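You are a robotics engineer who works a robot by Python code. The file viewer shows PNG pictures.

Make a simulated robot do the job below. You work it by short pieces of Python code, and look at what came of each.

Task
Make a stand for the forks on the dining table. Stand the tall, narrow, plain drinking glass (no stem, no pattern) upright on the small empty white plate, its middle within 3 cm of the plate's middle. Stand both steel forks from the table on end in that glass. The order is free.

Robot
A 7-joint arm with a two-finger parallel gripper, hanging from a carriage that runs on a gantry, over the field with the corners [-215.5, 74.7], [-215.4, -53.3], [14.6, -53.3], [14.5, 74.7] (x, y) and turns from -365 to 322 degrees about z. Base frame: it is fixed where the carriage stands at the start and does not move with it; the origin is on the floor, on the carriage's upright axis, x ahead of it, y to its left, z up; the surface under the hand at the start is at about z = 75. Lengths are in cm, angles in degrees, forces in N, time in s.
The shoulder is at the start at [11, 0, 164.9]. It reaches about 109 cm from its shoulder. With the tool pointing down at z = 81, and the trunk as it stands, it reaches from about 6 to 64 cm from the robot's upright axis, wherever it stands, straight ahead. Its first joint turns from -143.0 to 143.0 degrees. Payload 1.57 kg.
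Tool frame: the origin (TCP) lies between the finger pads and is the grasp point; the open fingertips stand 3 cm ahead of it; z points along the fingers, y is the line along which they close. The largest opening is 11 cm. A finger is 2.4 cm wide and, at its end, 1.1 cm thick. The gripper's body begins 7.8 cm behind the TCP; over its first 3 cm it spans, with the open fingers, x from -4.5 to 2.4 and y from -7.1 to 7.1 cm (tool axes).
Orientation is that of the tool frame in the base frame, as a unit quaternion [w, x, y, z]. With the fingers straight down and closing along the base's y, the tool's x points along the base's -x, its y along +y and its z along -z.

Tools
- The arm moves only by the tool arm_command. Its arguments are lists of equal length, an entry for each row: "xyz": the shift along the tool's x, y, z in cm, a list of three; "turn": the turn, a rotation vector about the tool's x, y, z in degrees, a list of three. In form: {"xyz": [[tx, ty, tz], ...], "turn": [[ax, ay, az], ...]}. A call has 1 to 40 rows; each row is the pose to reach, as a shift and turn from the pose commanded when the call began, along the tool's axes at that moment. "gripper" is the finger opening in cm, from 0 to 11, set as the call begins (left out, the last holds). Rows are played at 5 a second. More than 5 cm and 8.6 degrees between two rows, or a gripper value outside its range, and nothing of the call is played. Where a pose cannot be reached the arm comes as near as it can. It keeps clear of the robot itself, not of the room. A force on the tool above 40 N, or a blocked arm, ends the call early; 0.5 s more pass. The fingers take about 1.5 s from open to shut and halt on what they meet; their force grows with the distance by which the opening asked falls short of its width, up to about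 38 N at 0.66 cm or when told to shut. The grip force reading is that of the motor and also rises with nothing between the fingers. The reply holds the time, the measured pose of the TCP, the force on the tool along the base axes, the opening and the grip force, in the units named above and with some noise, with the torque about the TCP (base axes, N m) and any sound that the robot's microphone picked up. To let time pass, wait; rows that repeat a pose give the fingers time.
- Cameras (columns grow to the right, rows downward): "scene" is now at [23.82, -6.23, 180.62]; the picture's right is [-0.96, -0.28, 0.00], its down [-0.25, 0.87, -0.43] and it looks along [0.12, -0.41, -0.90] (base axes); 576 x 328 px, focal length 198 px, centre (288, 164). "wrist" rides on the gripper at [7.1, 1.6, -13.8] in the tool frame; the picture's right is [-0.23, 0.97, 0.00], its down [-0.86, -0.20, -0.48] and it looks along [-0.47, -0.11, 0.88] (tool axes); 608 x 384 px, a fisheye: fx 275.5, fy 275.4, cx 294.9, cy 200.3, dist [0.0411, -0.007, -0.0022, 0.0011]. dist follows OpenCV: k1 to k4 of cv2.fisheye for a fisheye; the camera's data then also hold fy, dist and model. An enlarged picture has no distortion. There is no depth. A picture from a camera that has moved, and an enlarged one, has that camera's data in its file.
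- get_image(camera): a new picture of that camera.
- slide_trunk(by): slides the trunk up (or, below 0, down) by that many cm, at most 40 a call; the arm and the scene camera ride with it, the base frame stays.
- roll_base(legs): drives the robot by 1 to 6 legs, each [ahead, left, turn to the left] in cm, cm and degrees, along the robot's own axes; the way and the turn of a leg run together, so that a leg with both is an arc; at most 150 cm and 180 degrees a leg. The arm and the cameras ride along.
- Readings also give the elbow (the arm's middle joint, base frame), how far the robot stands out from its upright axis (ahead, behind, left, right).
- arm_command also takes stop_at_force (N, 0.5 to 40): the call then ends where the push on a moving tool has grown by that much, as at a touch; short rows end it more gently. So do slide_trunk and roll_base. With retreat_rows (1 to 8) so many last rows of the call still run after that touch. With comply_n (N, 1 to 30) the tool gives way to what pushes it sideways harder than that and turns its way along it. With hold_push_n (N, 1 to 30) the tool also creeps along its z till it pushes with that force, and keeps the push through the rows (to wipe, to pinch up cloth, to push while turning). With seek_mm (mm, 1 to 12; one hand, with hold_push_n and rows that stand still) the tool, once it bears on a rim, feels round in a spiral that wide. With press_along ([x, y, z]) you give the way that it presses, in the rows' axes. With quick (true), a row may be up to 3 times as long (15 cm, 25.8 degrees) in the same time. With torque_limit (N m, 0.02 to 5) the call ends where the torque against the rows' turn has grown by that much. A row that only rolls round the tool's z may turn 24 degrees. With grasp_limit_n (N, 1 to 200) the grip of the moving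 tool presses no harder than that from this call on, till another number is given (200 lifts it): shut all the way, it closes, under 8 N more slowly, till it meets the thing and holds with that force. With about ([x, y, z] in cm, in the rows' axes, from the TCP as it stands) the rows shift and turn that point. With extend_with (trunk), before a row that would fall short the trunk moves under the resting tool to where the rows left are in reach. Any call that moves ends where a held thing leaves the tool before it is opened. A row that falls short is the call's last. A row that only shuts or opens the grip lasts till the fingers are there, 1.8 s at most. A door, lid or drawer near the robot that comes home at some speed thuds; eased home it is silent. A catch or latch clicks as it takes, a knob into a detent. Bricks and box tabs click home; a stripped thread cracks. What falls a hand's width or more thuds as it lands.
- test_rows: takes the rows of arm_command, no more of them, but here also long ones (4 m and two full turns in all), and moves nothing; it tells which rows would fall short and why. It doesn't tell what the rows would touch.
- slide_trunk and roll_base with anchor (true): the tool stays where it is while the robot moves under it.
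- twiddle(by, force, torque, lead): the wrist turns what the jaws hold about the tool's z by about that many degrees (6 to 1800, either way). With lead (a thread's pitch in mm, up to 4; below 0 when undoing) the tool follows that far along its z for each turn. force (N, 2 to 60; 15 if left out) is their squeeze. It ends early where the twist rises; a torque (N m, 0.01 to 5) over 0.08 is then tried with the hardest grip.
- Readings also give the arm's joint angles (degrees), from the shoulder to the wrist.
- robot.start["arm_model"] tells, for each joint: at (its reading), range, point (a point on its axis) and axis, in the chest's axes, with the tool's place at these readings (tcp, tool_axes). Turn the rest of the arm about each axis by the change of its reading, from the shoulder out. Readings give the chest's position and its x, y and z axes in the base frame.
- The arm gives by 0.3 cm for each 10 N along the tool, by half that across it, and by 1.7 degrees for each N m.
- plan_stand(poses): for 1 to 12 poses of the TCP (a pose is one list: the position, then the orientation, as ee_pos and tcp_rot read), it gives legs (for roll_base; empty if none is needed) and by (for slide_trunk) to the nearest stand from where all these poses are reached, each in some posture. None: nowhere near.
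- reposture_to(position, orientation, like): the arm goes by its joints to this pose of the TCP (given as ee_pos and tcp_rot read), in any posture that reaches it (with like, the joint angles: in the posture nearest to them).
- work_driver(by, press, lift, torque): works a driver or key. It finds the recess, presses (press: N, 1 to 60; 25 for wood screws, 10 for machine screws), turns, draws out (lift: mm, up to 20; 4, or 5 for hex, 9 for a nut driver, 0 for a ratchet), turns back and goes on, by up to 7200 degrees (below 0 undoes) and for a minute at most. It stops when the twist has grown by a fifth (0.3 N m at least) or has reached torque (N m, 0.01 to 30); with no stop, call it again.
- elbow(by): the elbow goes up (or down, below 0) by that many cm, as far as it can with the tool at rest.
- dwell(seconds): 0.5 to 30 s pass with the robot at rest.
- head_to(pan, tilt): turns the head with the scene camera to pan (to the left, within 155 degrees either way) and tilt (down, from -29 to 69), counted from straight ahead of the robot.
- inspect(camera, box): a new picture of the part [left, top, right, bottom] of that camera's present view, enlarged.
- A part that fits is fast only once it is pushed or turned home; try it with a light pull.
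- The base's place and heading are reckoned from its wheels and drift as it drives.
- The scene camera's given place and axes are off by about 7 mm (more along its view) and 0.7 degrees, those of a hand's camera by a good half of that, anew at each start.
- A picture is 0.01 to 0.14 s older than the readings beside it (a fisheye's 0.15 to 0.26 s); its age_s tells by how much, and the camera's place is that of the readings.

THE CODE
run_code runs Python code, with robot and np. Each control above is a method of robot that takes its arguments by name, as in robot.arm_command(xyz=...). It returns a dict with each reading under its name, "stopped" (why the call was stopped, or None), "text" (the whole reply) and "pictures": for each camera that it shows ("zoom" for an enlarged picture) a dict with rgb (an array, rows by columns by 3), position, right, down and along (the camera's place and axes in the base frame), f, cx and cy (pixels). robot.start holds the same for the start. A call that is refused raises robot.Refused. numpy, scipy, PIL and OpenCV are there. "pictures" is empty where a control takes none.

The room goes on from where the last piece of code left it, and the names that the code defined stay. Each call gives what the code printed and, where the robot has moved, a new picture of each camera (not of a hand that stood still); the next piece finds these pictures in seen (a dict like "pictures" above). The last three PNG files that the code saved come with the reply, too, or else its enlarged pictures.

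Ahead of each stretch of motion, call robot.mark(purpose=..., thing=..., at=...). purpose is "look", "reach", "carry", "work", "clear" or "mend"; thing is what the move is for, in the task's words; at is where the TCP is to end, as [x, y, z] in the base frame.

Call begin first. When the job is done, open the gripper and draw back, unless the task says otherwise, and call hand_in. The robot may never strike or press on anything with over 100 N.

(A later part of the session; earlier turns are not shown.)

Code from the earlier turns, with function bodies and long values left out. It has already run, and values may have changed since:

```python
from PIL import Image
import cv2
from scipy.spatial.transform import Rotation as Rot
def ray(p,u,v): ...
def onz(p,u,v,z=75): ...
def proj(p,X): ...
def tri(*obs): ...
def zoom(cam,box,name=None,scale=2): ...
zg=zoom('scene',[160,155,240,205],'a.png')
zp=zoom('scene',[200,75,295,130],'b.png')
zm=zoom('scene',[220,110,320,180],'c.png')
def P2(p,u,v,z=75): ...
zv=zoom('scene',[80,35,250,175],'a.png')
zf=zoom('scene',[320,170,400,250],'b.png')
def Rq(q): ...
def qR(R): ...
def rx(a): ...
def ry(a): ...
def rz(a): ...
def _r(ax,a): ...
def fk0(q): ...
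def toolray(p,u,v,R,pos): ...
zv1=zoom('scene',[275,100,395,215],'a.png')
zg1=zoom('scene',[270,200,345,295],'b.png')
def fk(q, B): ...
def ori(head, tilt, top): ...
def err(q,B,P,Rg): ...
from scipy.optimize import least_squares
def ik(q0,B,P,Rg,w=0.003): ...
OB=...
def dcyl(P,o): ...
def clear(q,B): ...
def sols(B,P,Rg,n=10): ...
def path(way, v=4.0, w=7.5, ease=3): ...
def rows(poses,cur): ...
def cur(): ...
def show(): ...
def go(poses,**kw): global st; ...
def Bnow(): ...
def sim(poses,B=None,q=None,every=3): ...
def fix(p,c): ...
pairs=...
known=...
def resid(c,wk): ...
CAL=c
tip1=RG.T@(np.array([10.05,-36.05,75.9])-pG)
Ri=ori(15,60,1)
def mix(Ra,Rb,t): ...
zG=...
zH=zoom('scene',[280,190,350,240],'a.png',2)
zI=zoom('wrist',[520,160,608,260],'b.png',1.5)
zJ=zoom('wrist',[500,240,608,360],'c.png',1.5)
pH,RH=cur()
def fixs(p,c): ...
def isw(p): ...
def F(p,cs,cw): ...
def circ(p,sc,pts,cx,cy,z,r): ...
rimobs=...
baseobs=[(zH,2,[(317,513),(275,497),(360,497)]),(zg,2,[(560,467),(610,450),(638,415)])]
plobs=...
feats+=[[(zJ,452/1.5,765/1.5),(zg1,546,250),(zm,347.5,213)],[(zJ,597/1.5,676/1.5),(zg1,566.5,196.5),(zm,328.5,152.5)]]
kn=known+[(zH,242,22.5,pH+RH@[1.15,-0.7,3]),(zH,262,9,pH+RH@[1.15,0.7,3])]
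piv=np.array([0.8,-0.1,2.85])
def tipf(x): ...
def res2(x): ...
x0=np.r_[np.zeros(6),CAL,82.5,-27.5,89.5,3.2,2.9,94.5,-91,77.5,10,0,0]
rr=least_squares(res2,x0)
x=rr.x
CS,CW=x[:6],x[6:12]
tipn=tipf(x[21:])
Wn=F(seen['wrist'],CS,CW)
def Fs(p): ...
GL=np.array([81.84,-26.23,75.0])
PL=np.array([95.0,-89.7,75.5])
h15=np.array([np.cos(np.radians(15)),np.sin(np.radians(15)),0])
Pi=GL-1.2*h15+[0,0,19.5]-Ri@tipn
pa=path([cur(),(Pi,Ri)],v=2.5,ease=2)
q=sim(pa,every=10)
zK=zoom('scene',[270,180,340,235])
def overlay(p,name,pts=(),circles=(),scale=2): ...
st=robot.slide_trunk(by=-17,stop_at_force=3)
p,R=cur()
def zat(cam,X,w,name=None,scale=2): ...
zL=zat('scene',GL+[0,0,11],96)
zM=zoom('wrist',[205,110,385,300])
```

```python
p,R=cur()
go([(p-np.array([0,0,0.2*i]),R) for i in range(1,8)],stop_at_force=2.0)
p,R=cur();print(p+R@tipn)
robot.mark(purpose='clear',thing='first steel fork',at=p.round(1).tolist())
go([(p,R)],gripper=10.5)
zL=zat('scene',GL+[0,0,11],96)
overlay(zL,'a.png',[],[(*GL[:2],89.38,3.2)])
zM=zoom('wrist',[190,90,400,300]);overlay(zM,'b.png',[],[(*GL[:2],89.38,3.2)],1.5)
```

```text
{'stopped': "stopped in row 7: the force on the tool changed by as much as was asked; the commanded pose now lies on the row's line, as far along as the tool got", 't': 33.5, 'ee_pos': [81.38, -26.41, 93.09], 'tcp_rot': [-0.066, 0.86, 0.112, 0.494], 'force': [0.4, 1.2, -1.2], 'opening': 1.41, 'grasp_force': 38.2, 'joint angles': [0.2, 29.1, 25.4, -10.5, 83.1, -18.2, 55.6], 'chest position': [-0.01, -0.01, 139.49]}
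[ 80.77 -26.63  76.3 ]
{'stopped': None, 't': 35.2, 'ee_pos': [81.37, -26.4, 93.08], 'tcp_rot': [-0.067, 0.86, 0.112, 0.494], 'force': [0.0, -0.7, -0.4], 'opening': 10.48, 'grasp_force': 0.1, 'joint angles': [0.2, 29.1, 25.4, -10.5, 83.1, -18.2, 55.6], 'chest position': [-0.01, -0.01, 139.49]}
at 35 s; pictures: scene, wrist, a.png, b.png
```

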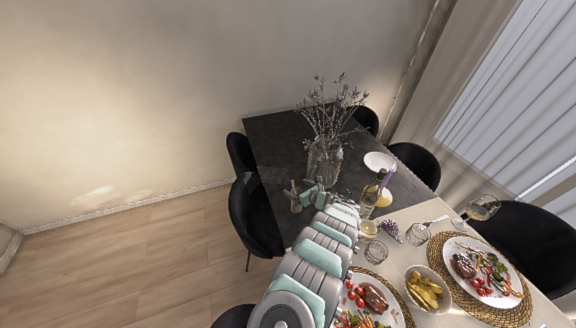

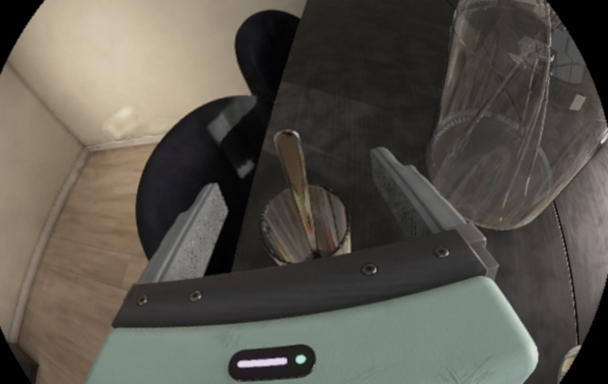

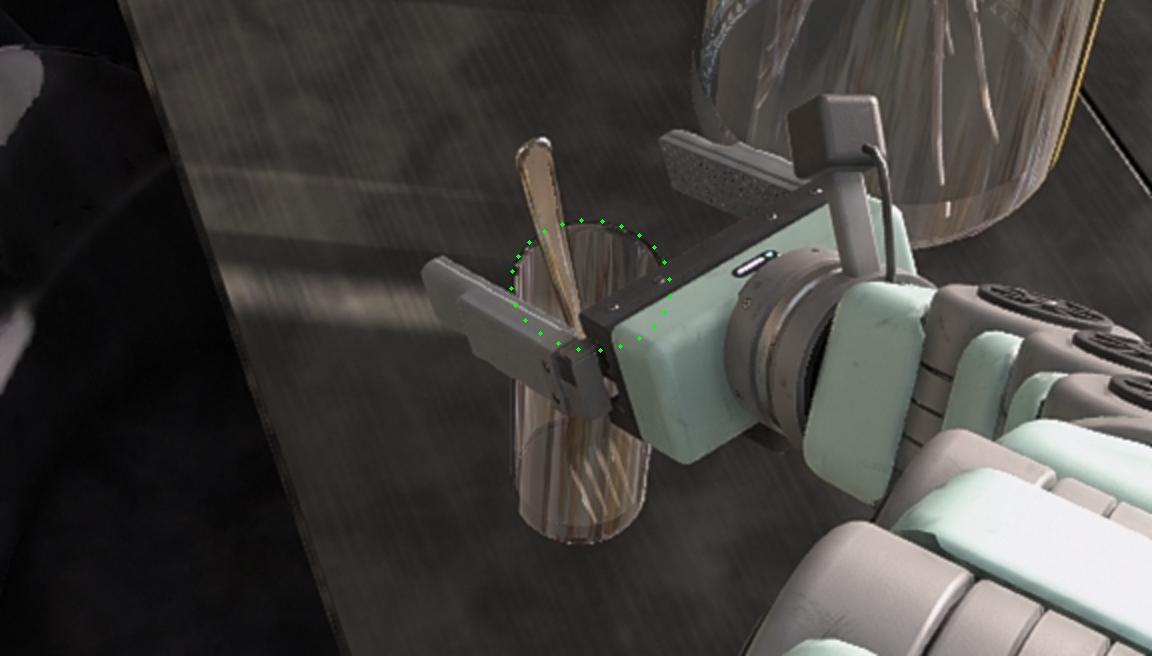

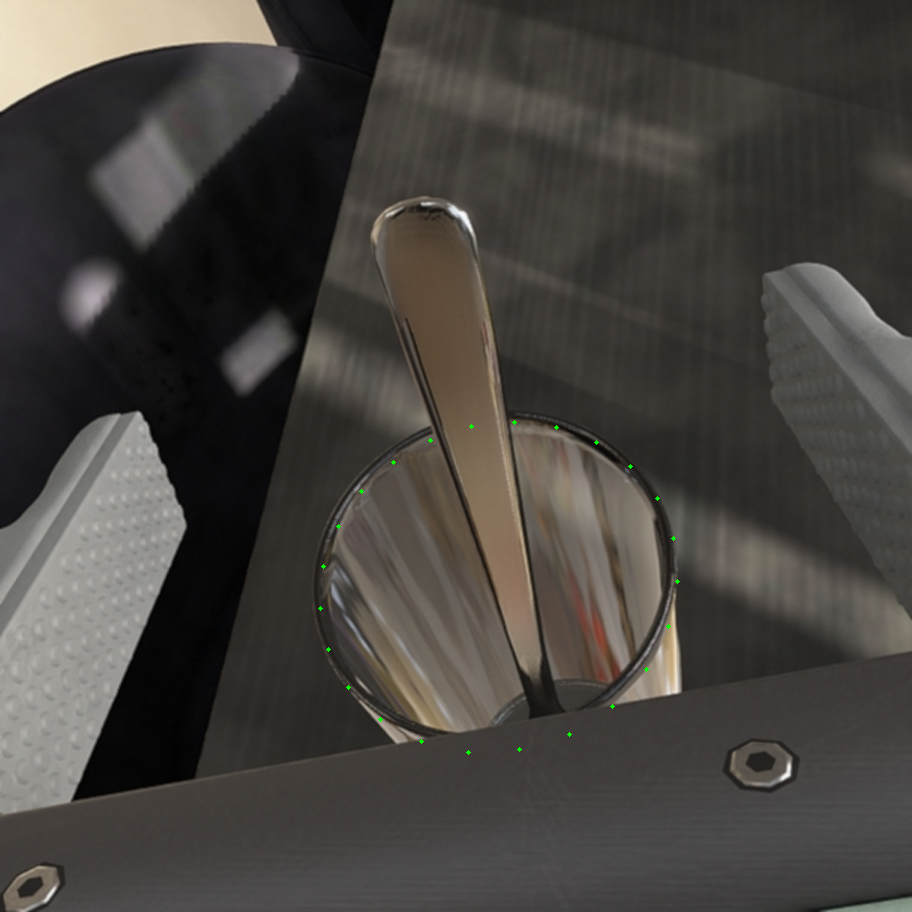

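```python
pts=[(314,590),(345,495),(420,432),(520,411),(620,452),(677,570),(655,655),(600,704),(440,735),(360,697)]
g=least_squares(lambda g:circ(Fs(zM),1.5,pts,g[0],g[1],89.38,g[2]),[82,-26,3.2]).x;print(g)
GL[:2]=g[:2]
Rg=ori(14,48,1);Pg=GL+[0,0,10.2]
pa=path([cur(),(Pg,Rg)],v=2,w=4,ease=2)
q=sim(pa)
Rp=ori(8,48,1)
pb=path([(Pg,Rg),(Pg+[-1,-0.5,6],Rg),(np.array([68,-39,101]),Rg),(np.array([54,-50,104]),Rg)],v=3.5)
q2=sim(pb,q=q)
sh=np.array([14.5,-53.3,0])
pc=path([(np.array([54,-50,104])+sh,Rg),(np.array([84,-97,98]),Rp),(PL+[0,0,10.2+8],Rp)],v=3.5)
q3=sim(pc,(14.5,-53.3,0,139.5),q2)
print(clear(q3,(14.5,-53.3,0,131.5)))
print(robot.test_rows(**rows(pa+pb+[(P-sh,R) for P,R in pc],cur()))['text'])
```

```text
[ 82.04 -26.14   3.26]
0 [ 81. -26.  92.] [  1.  29.  24. -10.  83. -18.  57.] 0.0 [('wineB', 9.3), ('twig2', 9.7)]
3 [ 82. -26.  87.] [  8.  27.  17.  -8.  78. -15.  68.] 0.0 [('wineB', 8.2), ('twig2', 9.5)]
5 [ 82. -26.  85.] [ 13.  26.  13.  -7.  74. -14.  75.] 0.0 [('wineB', 7.8), ('twig2', 9.4)]
0 [ 82. -26.  86.] [ 11.  27.  14.  -8.  74. -14.  74.] 0.0 [('wineB', 8.3), ('twig2', 9.4)]
3 [ 80. -28.  93.] [  3.  32.  24. -12.  63. -15.  67.] 0.0 [('twig2', 10.4), ('wineB', 12.3)]
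6 [ 74. -34.  99.] [  8.  37.  30. -14.  44. -15.  65.] 0.0 [('bottle', 11.3), ('wineB', 13.4)]
9 [ 66. -41. 102.] [  8.  37.  36. -11.  32. -21.  70.] 0.42 [('bottle', 7.3), ('cglass', 14.8)]
10 [ 64. -43. 102.] [ 11.  37.  36. -10.  31. -22.  69.] 0.57 [('bottle', 7.5), ('cglass', 14.0)]
11 [ 61. -45. 103.] [ 14.  37.  36. -10.  29. -23.  69.] 0.55 [('bottle', 8.8), ('cglass', 13.8)]
12 [ 58. -47. 104.] [ 17.  37.  36.  -9.  28. -24.  68.] 0.37 [('bottle', 9.7), ('cglass', 14.0)]
15 [ 54. -50. 104.] [ 23.  37.  35.  -9.  28. -26.  66.] 0.0 [('bottle', 11.2), ('cglass', 14.5)]
0 [  69. -103.  104.] [ 22.  37.  35.  -9.  29. -26.  67.] 0.0 [('wineA', 13.7), ('candle', 26.9)]
3 [  76. -101.  101.] [ 18.  35.  33.  -9.  37. -23.  69.] 0.0 [('wineA', 15.0), ('candle', 21.8)]
6 [ 84. -97.  98.] [ 13.  33.  29.  -9.  48. -20.  74.] 0.0 [('candle', 16.2), ('wineA', 18.0)]
9 [ 91. -92.  95.] [ 13.  30.  22.  -8.  58. -17.  80.] 0.0 [('candle', 13.6), ('twig3', 17.4)]
12 [ 95. -90.  94.] [ 15.  29.  17.  -7.  61. -16.  85.] 0.0 [('candle', 13.5), ('twig3', 13.5)]
[('candle', 10.8), ('twig3', 13.5)]
every row is in reach
at 35 s; pictures: scene, wrist
```

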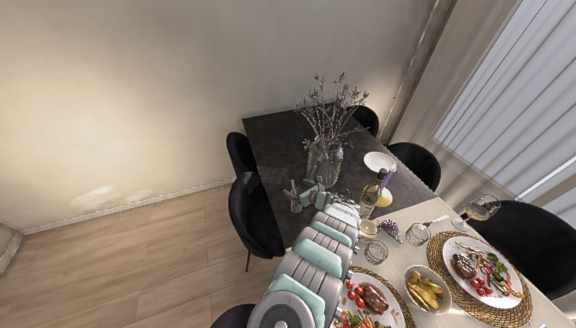

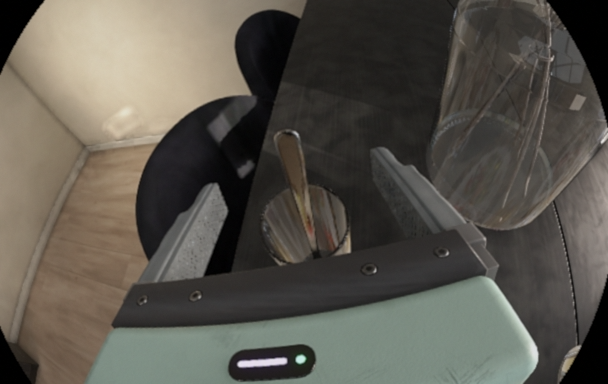

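```python
robot.mark(purpose='reach',thing='tall plain drinking glass',at=Pg.round(1).tolist())
go(pa)
zM=zoom('wrist',[170,30,420,290]);overlay(zM,'b.png',[],[(*GL[:2],89.38,3.25),(*GL[:2],75,3.25)],1.5)
p,R=cur();print(R.T@(Pg-p))
```

```text
{'stopped': None, 't': 36.9, 'ee_pos': [81.84, -26.23, 85.21], 'tcp_rot': [-0.049, 0.906, 0.112, 0.404], 'force': [-0.1, 0.1, 0.1], 'opening': 10.48, 'grasp_force': 0.0, 'joint angles': [13.5, 26.5, 12.7, -7.8, 75.0, -13.8, 72.0], 'chest position': [-0.02, -0.01, 139.49]}
[ 0.14 -0.04  0.17]
at 37 s; pictures: scene, wrist, b.png
```

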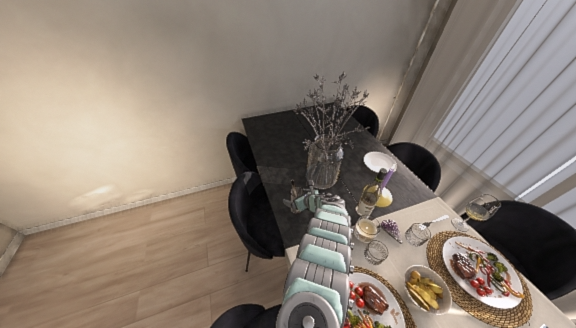

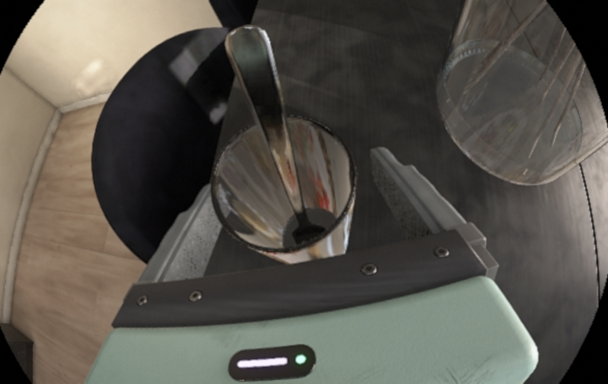

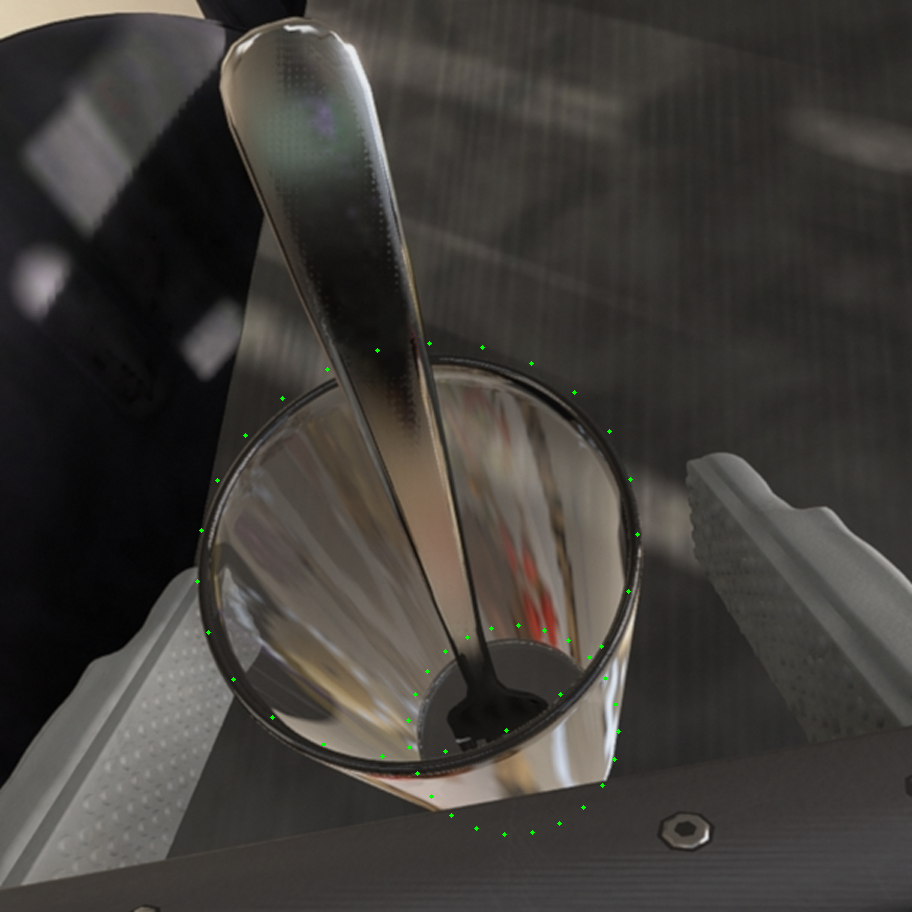

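```python
go([cur()],gripper=0,grasp_limit_n=20)
pGg,RGg=cur()
zM=zoom('wrist',[170,30,420,290]);overlay(zM,'b.png',[],[(81.88,-26.17,89.38,3.25)],1)
```

```text
{'stopped': None, 't': 39.4, 'ee_pos': [82.02, -26.14, 85.3], 'tcp_rot': [-0.049, 0.907, 0.111, 0.404], 'force': [1.2, 0.0, -1.0], 'opening': 6.15, 'grasp_force': 18.3, 'joint angles': [13.6, 26.5, 12.6, -7.8, 74.9, -13.8, 72.2], 'chest position': [-0.01, -0.01, 139.49]}
at 39 s; pictures: scene, wrist, b.png
```

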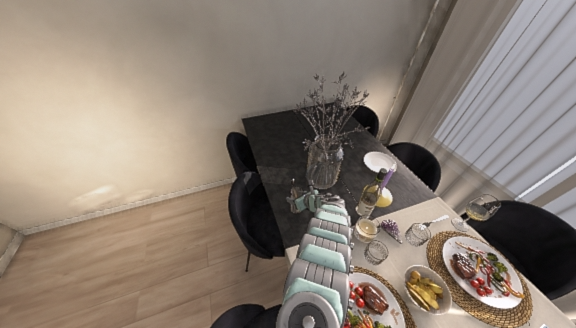

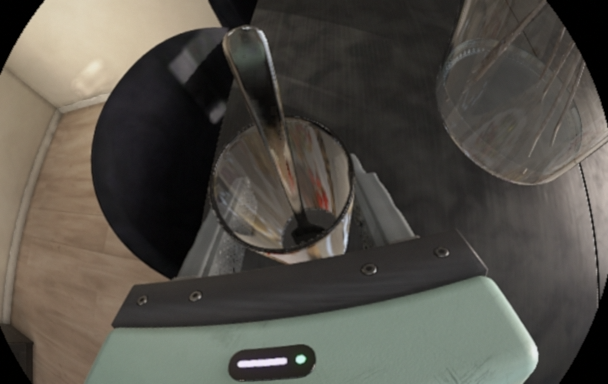

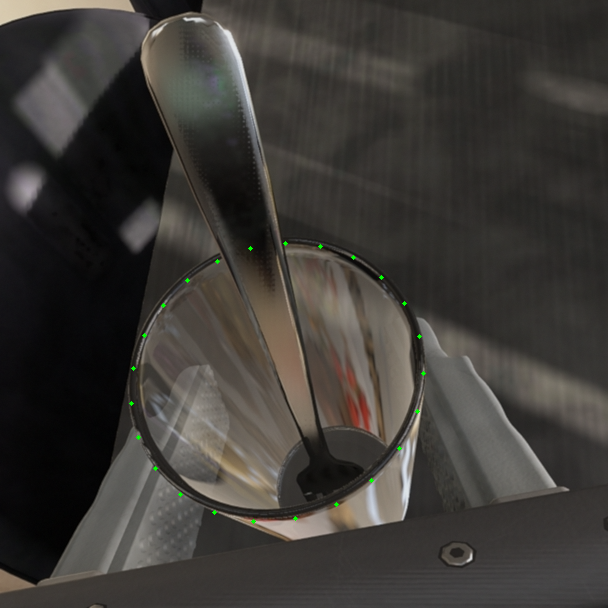

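```python
print('candle glass',P2(Fs(zm),435,447),[P2(Fs(zm),418,375,h) for h in(83,85,87)])
Pm=np.array([52.5,-49.5,104.5])
pb=path([cur(),(pGg+[-0.7,-0.3,5],RGg),(np.array([68,-38,99.5]),RGg),(Pm,RGg)],v=3.2)
q2=sim(pb)
t=robot.test_rows(**rows(pb,cur()))['text'];print(t)
robot.mark(purpose='carry',thing='tall plain drinking glass',at=[95,-89.7,86])
if t=='every row is in reach':
    go(pb)
```

```text
candle glass [ 58.23 -51.53  75.  ] [array([ 58.36, -52.3 ,  83.  ]), array([ 57.65, -51.35,  85.  ]), array([ 56.95, -50.39,  87.  ])]
0 [ 82. -26.  86.] [ 13.  27.  13.  -8.  74. -14.  72.] 0.0 [('wineB', 8.4), ('twig2', 9.4)]
3 [ 80. -27.  92.] [  6.  32.  22. -12.  67. -14.  65.] 0.0 [('twig2', 10.3), ('wineB', 11.8)]
6 [ 74. -33.  97.] [ 11.  36.  27. -15.  52. -14.  61.] 0.0 [('wineB', 12.4), ('bottle', 12.6)]
9 [ 68. -38. 100.] [  7.  37.  36. -12.  35. -19.  67.] 0.25 [('bottle', 8.4), ('wineB', 14.0)]
10 [ 66. -40. 101.] [  9.  37.  36. -11.  33. -20.  67.] 0.67 [('bottle', 7.7), ('cglass', 13.9)]
11 [ 63. -42. 101.] [ 12.  37.  36. -11.  31. -21.  68.] 0.96 [('bottle', 7.8), ('cglass', 13.2)]
12 [ 61. -43. 102.] [ 14.  37.  36. -10.  30. -23.  68.] 1.12 [('bottle', 8.7), ('cglass', 13.0)]
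13 [ 59. -45. 103.] [ 17.  37.  36. -10.  29. -24.  67.] 1.15 [('bottle', 10.2), ('cglass', 13.3)]
14 [ 56. -47. 104.] [ 19.  37.  36.  -9.  28. -25.  67.] 1.05 [('bottle', 10.6), ('cglass', 13.9)]
15 [ 54. -48. 104.] [ 21.  37.  36.  -9.  27. -26.  66.] 0.89 [('bottle', 11.4), ('cglass', 14.4)]
16 [ 53. -49. 104.] [ 23.  37.  36.  -9.  26. -26.  66.] 0.74 [('bottle', 12.0), ('cglass', 14.7)]
17 [ 52. -50. 104.] [ 23.  37.  36.  -8.  26. -27.  66.] 0.65 [('bottle', 12.4), ('cglass', 14.9)]
every row is in reach
{'stopped': 'stopped in row 9: the held thing left the tool; the commanded pose is now the measured one', 't': 43.2, 'ee_pos': [70.35, -35.93, 98.2], 'tcp_rot': [-0.048, 0.907, 0.11, 0.404], 'force': [-0.2, -0.5, 0.4], 'opening': 3.49, 'grasp_force': 0.0, 'joint angles': [10.2, 13.5, 29.2, 12.8, 82.0, -25.9, 123.4], 'chest position': [-0.01, -0.01, 139.5]}
at 43 s; pictures: scene, wrist
```

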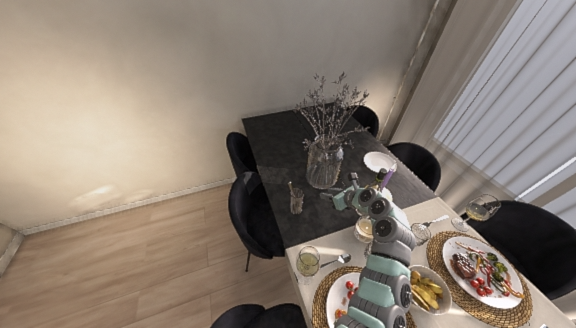

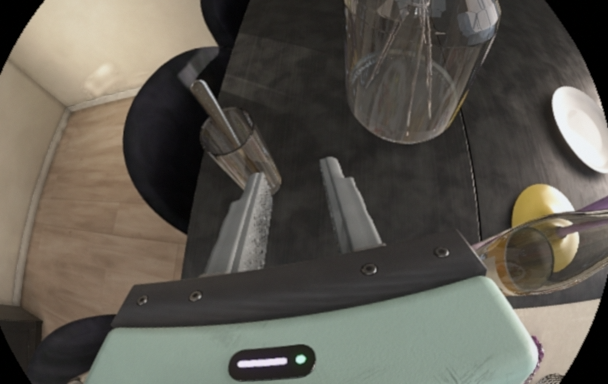

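```python
print(st['text'])
zL=zat('scene',GL+[0,0,9],96);overlay(zL,'a.png',[],[(81.88,-26.17,89.38,3.25),(81.88,-26.17,75,3.25)])
zN=zat('wrist',GL+[0,0,11],150);overlay(zN,'b.png',[],[(81.88,-26.17,89.38,3.25),(81.88,-26.17,75,3.25)],2)
q=np.array(st['joint angles']);print(clear(q,Bnow()));print(fk(q,Bnow())[2])
zoom('scene',[270,170,500,328],'c.png')
```

```text
t: 43.2
ee_pos: [70.35, -35.93, 98.2]
tcp_rot: [-0.048, 0.907, 0.11, 0.404]
force: [-0.2, -0.5, 0.4]
ft_torque: [-0.03, -0.02, 0.0]
opening: 3.49
grasp_force: 0.0
joint angles: [10.2, 13.5, 29.2, 12.8, 82.0, -25.9, 123.4]
elbow: [32.91, -27.88, 114.02]
joints allow a turn about the tool's z of: [60.0, -300.0]
trunk travel left (down, up): [-33.3, 26.2]
robot x, y, heading: [-0.3, 0.42, -0.1]
stands out: [73.9, 14.0, 10.0, 46.5]
chest position: [-0.01, -0.01, 139.5]
chest axes: [[1.0, 0.0, 0.0], [0.0, 1.0, 0.0], [0.0, 0.0, 1.0]]
head pan, tilt: [-20.1, 45.0]
stopped in row 9: the held thing left the tool; the commanded pose is now the measured one
[('bottle', 9.7), ('wineB', 12.8)]
[[ 10.99  -0.01 148.  ]
 [ 10.99  -0.01 139.5 ]
 [ 12.48  -0.28 133.18]
 [ 15.39  -0.8  127.39]
 [ 19.54  -1.55 122.45]
 [ 22.61  -5.32 118.13]
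 [ 23.8  -11.16 115.54]
 [ 26.05 -17.05 113.95]
 [ 29.23 -22.7  113.44]
 [ 33.19 -27.82 114.03]
 [ 37.73 -32.16 115.7 ]
 [ 41.92 -36.17 117.24]
 [ 47.67 -39.14 116.63]
 [ 53.47 -40.15 113.88]
 [ 57.8  -39.08 109.86]
 [ 70.27 -36.    98.28]]
at 44 s; pictures: a.png, b.png, c.png
```

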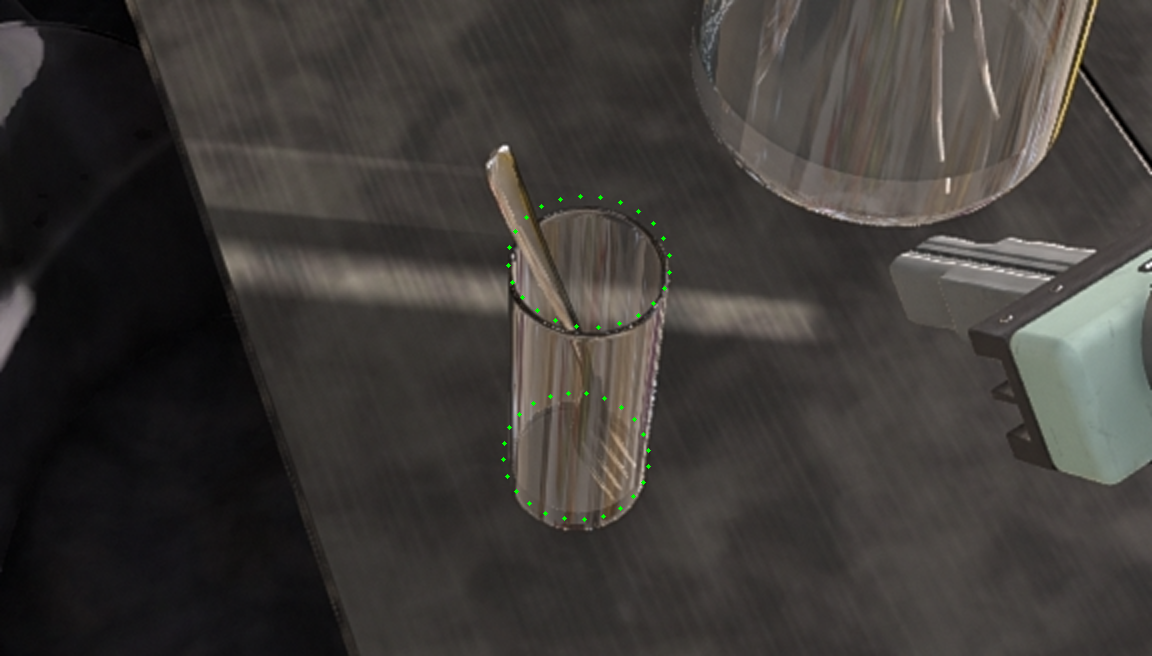

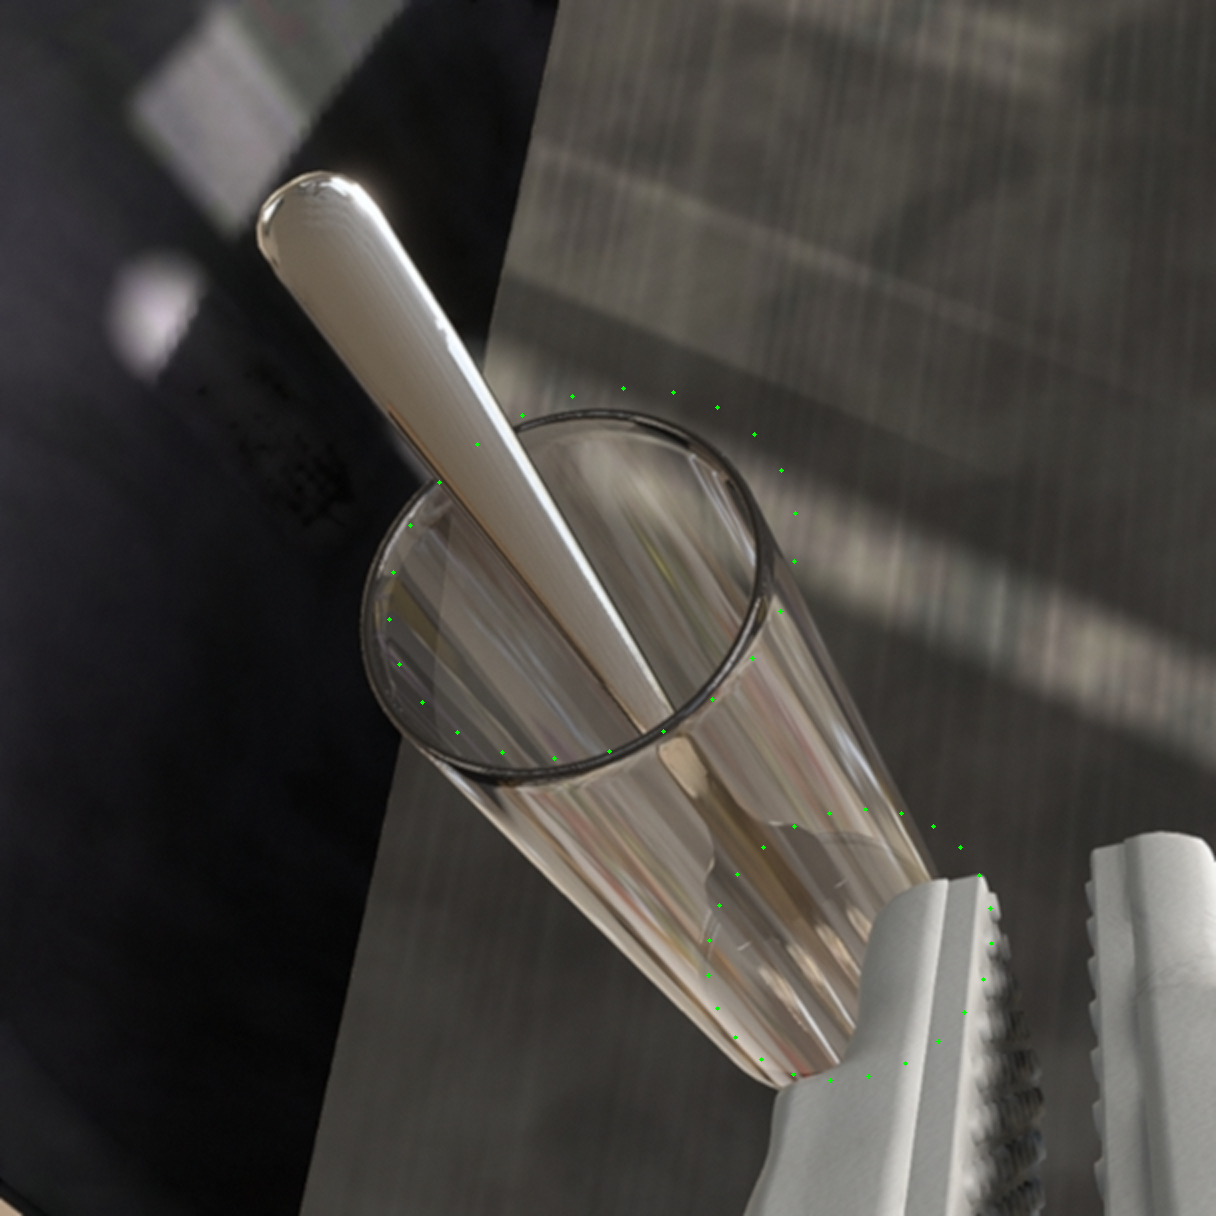

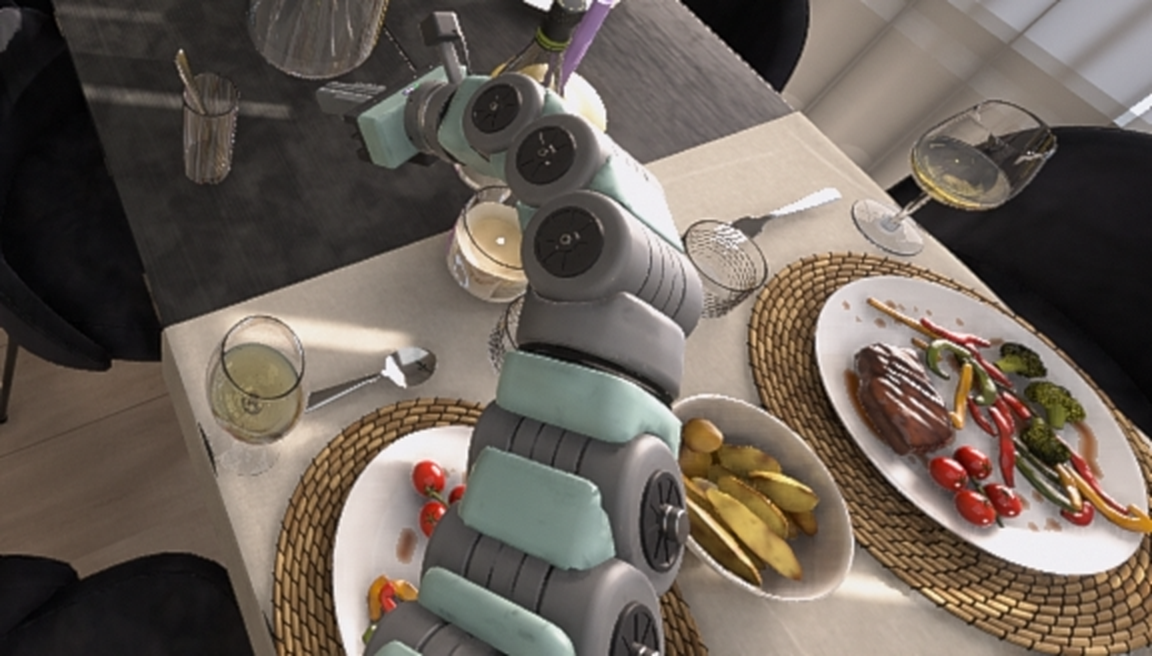

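```python
ptsN=[(360,625),(385,540),(435,483),(520,425),(610,408),(700,432),(760,500),(775,570),(745,665),(670,738),(560,780),(470,776),(390,720)]
ptsL=[(510,272),(540,218),(590,206),(640,222),(668,270),(650,315),(590,338),(535,320)]
g=least_squares(lambda g:np.r_[circ(Fs(zN),2,ptsN,*g),0.3*np.array(circ(Fs(zL),2,ptsL,*g))],[82,-26,89.4,3.2]).x;print(g)
GL[:2]=g[:2]
Rg=ori(16,48,1);Pg=GL+[0,0,9.2]
h16=np.array([np.cos(np.radians(16)),np.sin(np.radians(16)),0])
pa=path([cur(),(Pg-7*h16+[0,0,7.5],Rg),(Pg-3*h16+[0,0,3],Rg),(Pg,Rg)],v=2.2,w=4,ease=2)
q=sim(pa,every=2)
print(robot.test_rows(**rows(pa,cur()))['text'])
print(fk(q,Bnow())[2])
```

```text
[ 81.36 -25.92  89.57   3.26]
0 [ 70. -35.  98.] [ 10.  13.  29.  13.  83. -26. 124.] 0.0 [('bottle', 10.4), ('wineB', 12.2)]
2 [ 71. -32.  96.] [  7.  12.  29.  14.  83. -24. 127.] 0.0 [('wineB', 10.1), ('bottle', 13.1)]
4 [ 73. -29.  94.] [  4.  11.  28.  14.  81. -23. 128.] 0.0 [('wineB', 8.8), ('bottle', 15.8)]
6 [ 76. -27.  91.] [  3.  12.  25.  12.  76. -22. 123.] 0.0 [('wineB', 8.5), ('twig2', 14.4)]
8 [ 78. -27.  87.] [  6.  15.  20.   9.  69. -20. 114.] 0.0 [('wineB', 6.2), ('twig2', 12.1)]
10 [ 81. -26.  85.] [ 12.  18.  13.   5.  63. -18. 106.] 0.0 [('wineB', 5.2), ('twig2', 10.4)]
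11 [ 81. -26.  84.] [ 14.  18.  12.   4.  62. -18. 104.] 0.0 [('wineB', 5.2), ('twig2', 10.1)]
every row is in reach
[[ 10.99  -0.01 148.  ]
 [ 10.99  -0.01 139.5 ]
 [ 12.98  -0.52 133.33]
 [ 16.76  -1.5  128.14]
 [ 21.94  -2.84 124.44]
 [ 26.68  -5.42 120.82]
 [ 30.79  -9.14 117.43]
 [ 35.15 -12.92 114.44]
 [ 39.74 -16.74 111.87]
 [ 44.54 -20.57 109.73]
 [ 49.51 -24.4  108.03]
 [ 54.1  -27.94 106.47]
 [ 59.46 -30.2  103.59]
 [ 64.72 -30.69  99.79]
 [ 69.   -29.47  95.78]
 [ 81.36 -25.92  84.2 ]]
at 44 s; pictures: scene, wrist
```

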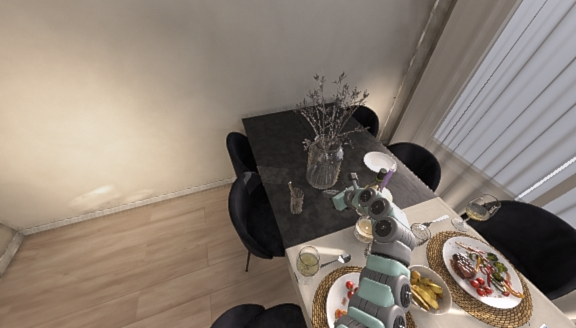

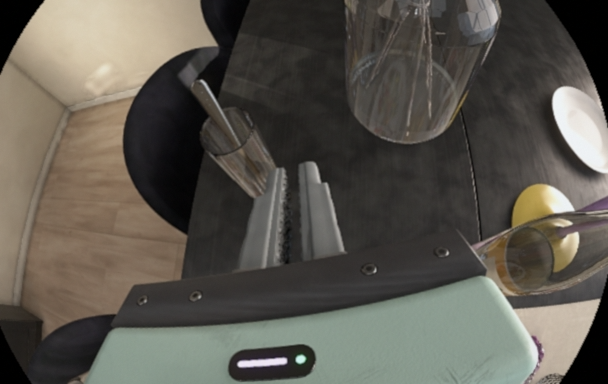

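```python
Rg=ori(22,48,1);Pg=GL+[0,0,9.3]
hg=np.array([np.cos(np.radians(22)),np.sin(np.radians(22)),0])
pre=Pg-7.5*hg+[0,0,7.5]
pa=path([cur(),(pre,Rg)],v=1.8,w=4,ease=2)
pa2=path([(pre,Rg),(Pg,Rg)],v=2,ease=2)
q=sim(pa+pa2,every=4)
t=robot.test_rows(**rows(pa+pa2,cur()))['text'];print(t)
robot.mark(purpose='mend',thing='tall plain drinking glass',at=Pg.round(1).tolist())
if t=='every row is in reach':
    go(pa,gripper=10,grasp_limit_n=200)
    print(clear(np.array(st['joint angles']),Bnow()));sim(pa2)
    zN=zat('wrist',GL+[0,0,13],220);overlay(zN,'b.png',[],[(*GL[:2],89.5,3.25),(*GL[:2],75,3.25)],1.5)
```

```text
0 [ 71. -36.  98.] [ 10.  13.  29.  13.  82. -26. 123.] 0.0 [('bottle', 10.1), ('wineB', 12.4)]
4 [ 73. -31.  94.] [  8.  14.  26.  12.  79. -25. 117.] 0.0 [('wineB', 10.0), ('bottle', 13.4)]
8 [ 75. -29.  91.] [  8.  14.  23.  11.  75. -24. 113.] 0.0 [('wineB', 9.8), ('twig2', 14.8)]
12 [ 79. -27.  87.] [ 13.  18.  15.   6.  65. -21. 102.] 0.0 [('wineB', 7.3), ('twig2', 11.5)]
15 [ 81. -26.  84.] [ 28.  21.   4.   1.  58. -17.  92.] 0.01 [('wineB', 7.6), ('twig2', 10.1)]
every row is in reach
{'stopped': None, 't': 46.5, 'ee_pos': [74.28, -28.7, 91.79], 'tcp_rot': [-0.078, 0.896, 0.175, 0.401], 'force': [0.4, -0.6, 0.9], 'opening': 10.0, 'grasp_force': 0.0, 'joint angles': [8.4, 14.1, 23.4, 10.9, 76.4, -24.6, 113.3], 'chest position': [-0.01, -0.01, 139.5]}
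[('wineB', 9.6), ('twig2', 15.0)]
0 [ 75. -29.  91.] [  8.  14.  23.  11.  75. -24. 113.] 0.0 [('wineB', 9.8), ('twig2', 14.8)]
3 [ 78. -27.  88.] [ 11.  17.  18.   7.  68. -22. 106.] 0.0 [('wineB', 7.9), ('twig2', 12.3)]
6 [ 81. -26.  85.] [ 23.  20.   8.   2.  59. -19.  95.] 0.0 [('wineB', 7.1), ('twig2', 10.3)]
7 [ 81. -26.  84.] [ 28.  21.   4.   1.  58. -17.  92.] 0.01 [('wineB', 7.6), ('twig2', 10.1)]
at 47 s; pictures: scene, wrist, b.png
```

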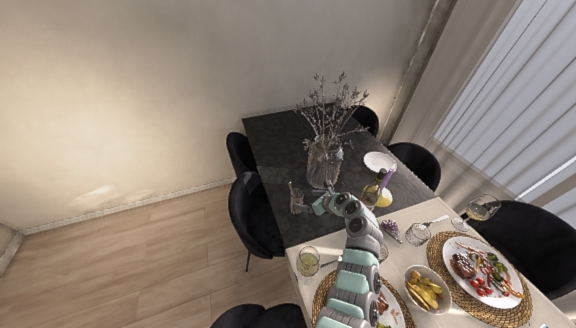

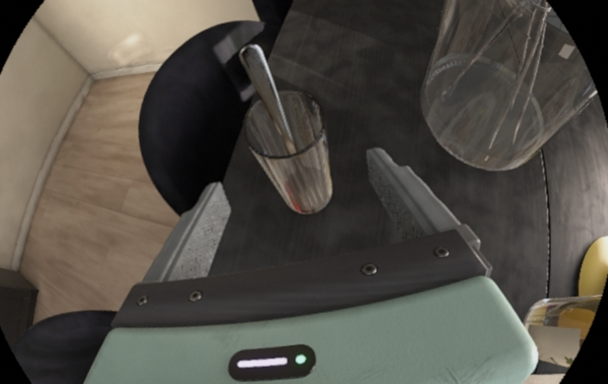

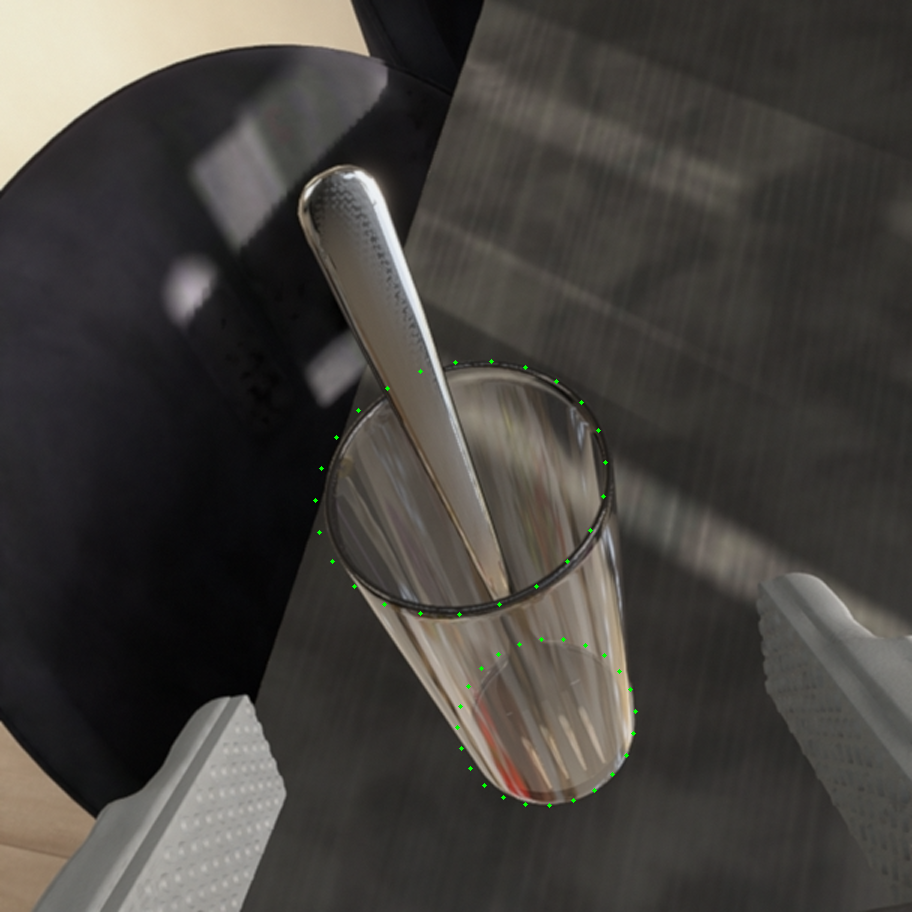

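```python
pts=[(325,495),(345,435),(388,392),(445,366),(500,361),(570,390),(613,478),(595,545),(530,600),(450,618),(370,588),(337,545)]
g=least_squares(lambda g:circ(Fs(zN),1.5,pts,g[0],g[1],89.5,g[2]),[82,-26,3.2]).x;print(g);GL[:2]=g[:2]
Rg=ori(19,48,1);Pg=GL+[0,0,9.4]
pa2=path([cur(),(Pg,Rg)],v=1.8,ease=2)
sim(pa2,every=10)
t=robot.test_rows(**rows(pa2,cur()))['text'];print(t)
if t=='every row is in reach':
    go(pa2)
    p,R=cur();e=R.T@(Pg-p);print(e)
    if st['stopped'] is None and np.abs(e).max()<0.4:
        go([cur()],gripper=0)
    print(st['text'])
    zM=zoom('wrist',[170,20,420,280]);overlay(zM,'b.png',[],[(*GL[:2],89.5,3.25)],1)
```

```text
[ 81.37 -26.13   3.25]
0 [ 75. -29.  91.] [  8.  14.  23.  11.  76. -24. 113.] 0.0 [('wineB', 9.6), ('twig2', 14.9)]
7 [ 81. -26.  84.] [ 20.  20.   9.   3.  60. -18.  98.] 0.0 [('wineB', 6.3), ('twig2', 9.9)]
every row is in reach
{'stopped': None, 't': 48.8, 'ee_pos': [81.67, -26.14, 84.51], 'tcp_rot': [-0.067, 0.902, 0.151, 0.398], 'force': [0.1, 0.1, -0.5], 'opening': 10.0, 'grasp_force': 0.0, 'joint angles': [16.0, 21.2, 11.2, 0.6, 63.5, -17.6, 92.8], 'chest position': [-0.0, -0.02, 139.5]}
[-0.27 -0.11 -0.13]
{'stopped': None, 't': 50.4, 'ee_pos': [81.61, -26.15, 84.31], 'tcp_rot': [-0.068, 0.901, 0.152, 0.401], 'force': [-0.7, 1.2, 0.2], 'opening': 6.13, 'grasp_force': 38.1, 'joint angles': [15.9, 21.0, 11.3, 0.7, 63.8, -17.7, 92.8], 'chest position': [-0.0, 0.01, 139.5]}
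t: 50.4
ee_pos: [81.61, -26.15, 84.31]
tcp_rot: [-0.068, 0.901, 0.152, 0.401]
force: [-0.7, 1.2, 0.2]
mean force: [0.14, 0.66, 0.37]
ft_torque: [0.08, -0.01, -0.01]
opening: 6.13
grasp_force: 38.1
joint angles: [15.9, 21.0, 11.3, 0.7, 63.8, -17.7, 92.8]
elbow: [46.14, -21.75, 112.37]
joints allow a turn about the tool's z of: [90.0, -270.0]
trunk travel left (down, up): [-33.3, 26.2]
robot x, y, heading: [-0.3, 0.42, -0.1]
stands out: [85.7, 14.0, 10.0, 37.7]
chest position: [-0.0, 0.01, 139.5]
chest axes: [[1.0, 0.0001, 0.0001], [-0.0001, 1.0, 0.0002], [-0.0001, -0.0002, 1.0]]
head pan, tilt: [-20.1, 45.0]
at 50 s; pictures: scene, wrist, b.png
```

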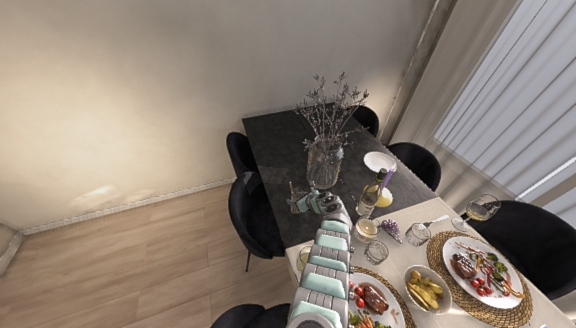

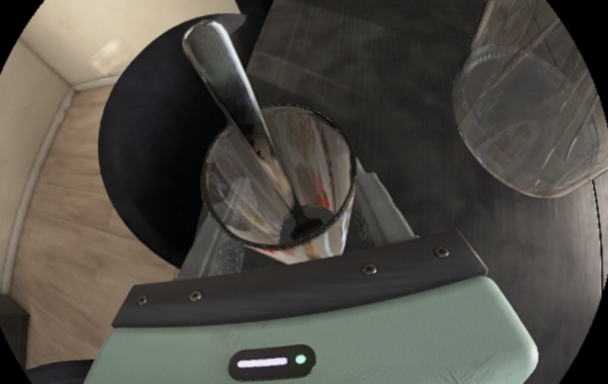

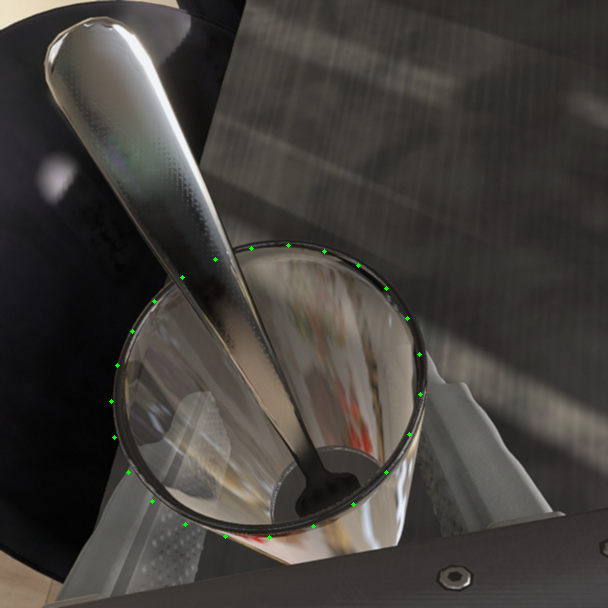

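```python
pGg,RGg=cur();zM0=zM
robot.mark(purpose='carry',thing='tall plain drinking glass',at=[95,-89.7,85])
go([(pGg+[-0.15*h,0,h],RGg) for h in (0.2,0.5,0.9,1.3,1.5,1.5,1.5)])
print(st['text'])
def cmpim(a,b,name):
    ga=cv2.cvtColor(a['rgb'],cv2.COLOR_RGB2GRAY);gb=cv2.cvtColor(b['rgb'],cv2.COLOR_RGB2GRAY)
    Image.fromarray(np.concatenate([b['rgb'],np.stack([ga,gb,gb],2)],1)).save(name)
zM1=zoom('wrist',[170,20,420,280]);cmpim(zM0,zM1,'b.png')
```

```text
{'stopped': None, 't': 51.9, 'ee_pos': [81.19, -26.21, 85.87], 'tcp_rot': [-0.067, 0.902, 0.151, 0.399], 'force': [0.0, 0.1, -3.3], 'opening': 6.13, 'grasp_force': 37.8, 'joint angles': [9.5, 20.1, 15.5, 2.2, 65.7, -19.0, 96.8], 'chest position': [-0.04, 0.0, 139.5]}
t: 51.9
ee_pos: [81.19, -26.21, 85.87]
tcp_rot: [-0.067, 0.902, 0.151, 0.399]
force: [0.0, 0.1, -3.3]
mean force: [0.15, 0.25, -3.54]
ft_torque: [-0.07, -0.02, 0.01]
opening: 6.13
grasp_force: 37.8
joint angles: [9.5, 20.1, 15.5, 2.2, 65.7, -19.0, 96.8]
elbow: [45.55, -20.9, 112.11]
joints allow a turn about the tool's z of: [100.0, -280.0]
trunk travel left (down, up): [-33.3, 26.2]
robot x, y, heading: [-0.3, 0.42, -0.1]
stands out: [85.3, 14.0, 10.0, 37.9]
chest position: [-0.04, 0.0, 139.5]
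chest axes: [[1.0, 0.0, -0.0003], [0.0, 1.0, 0.0001], [0.0003, -0.0001, 1.0]]
head pan, tilt: [-20.1, 45.0]
at 52 s; pictures: scene, wrist, b.png
```

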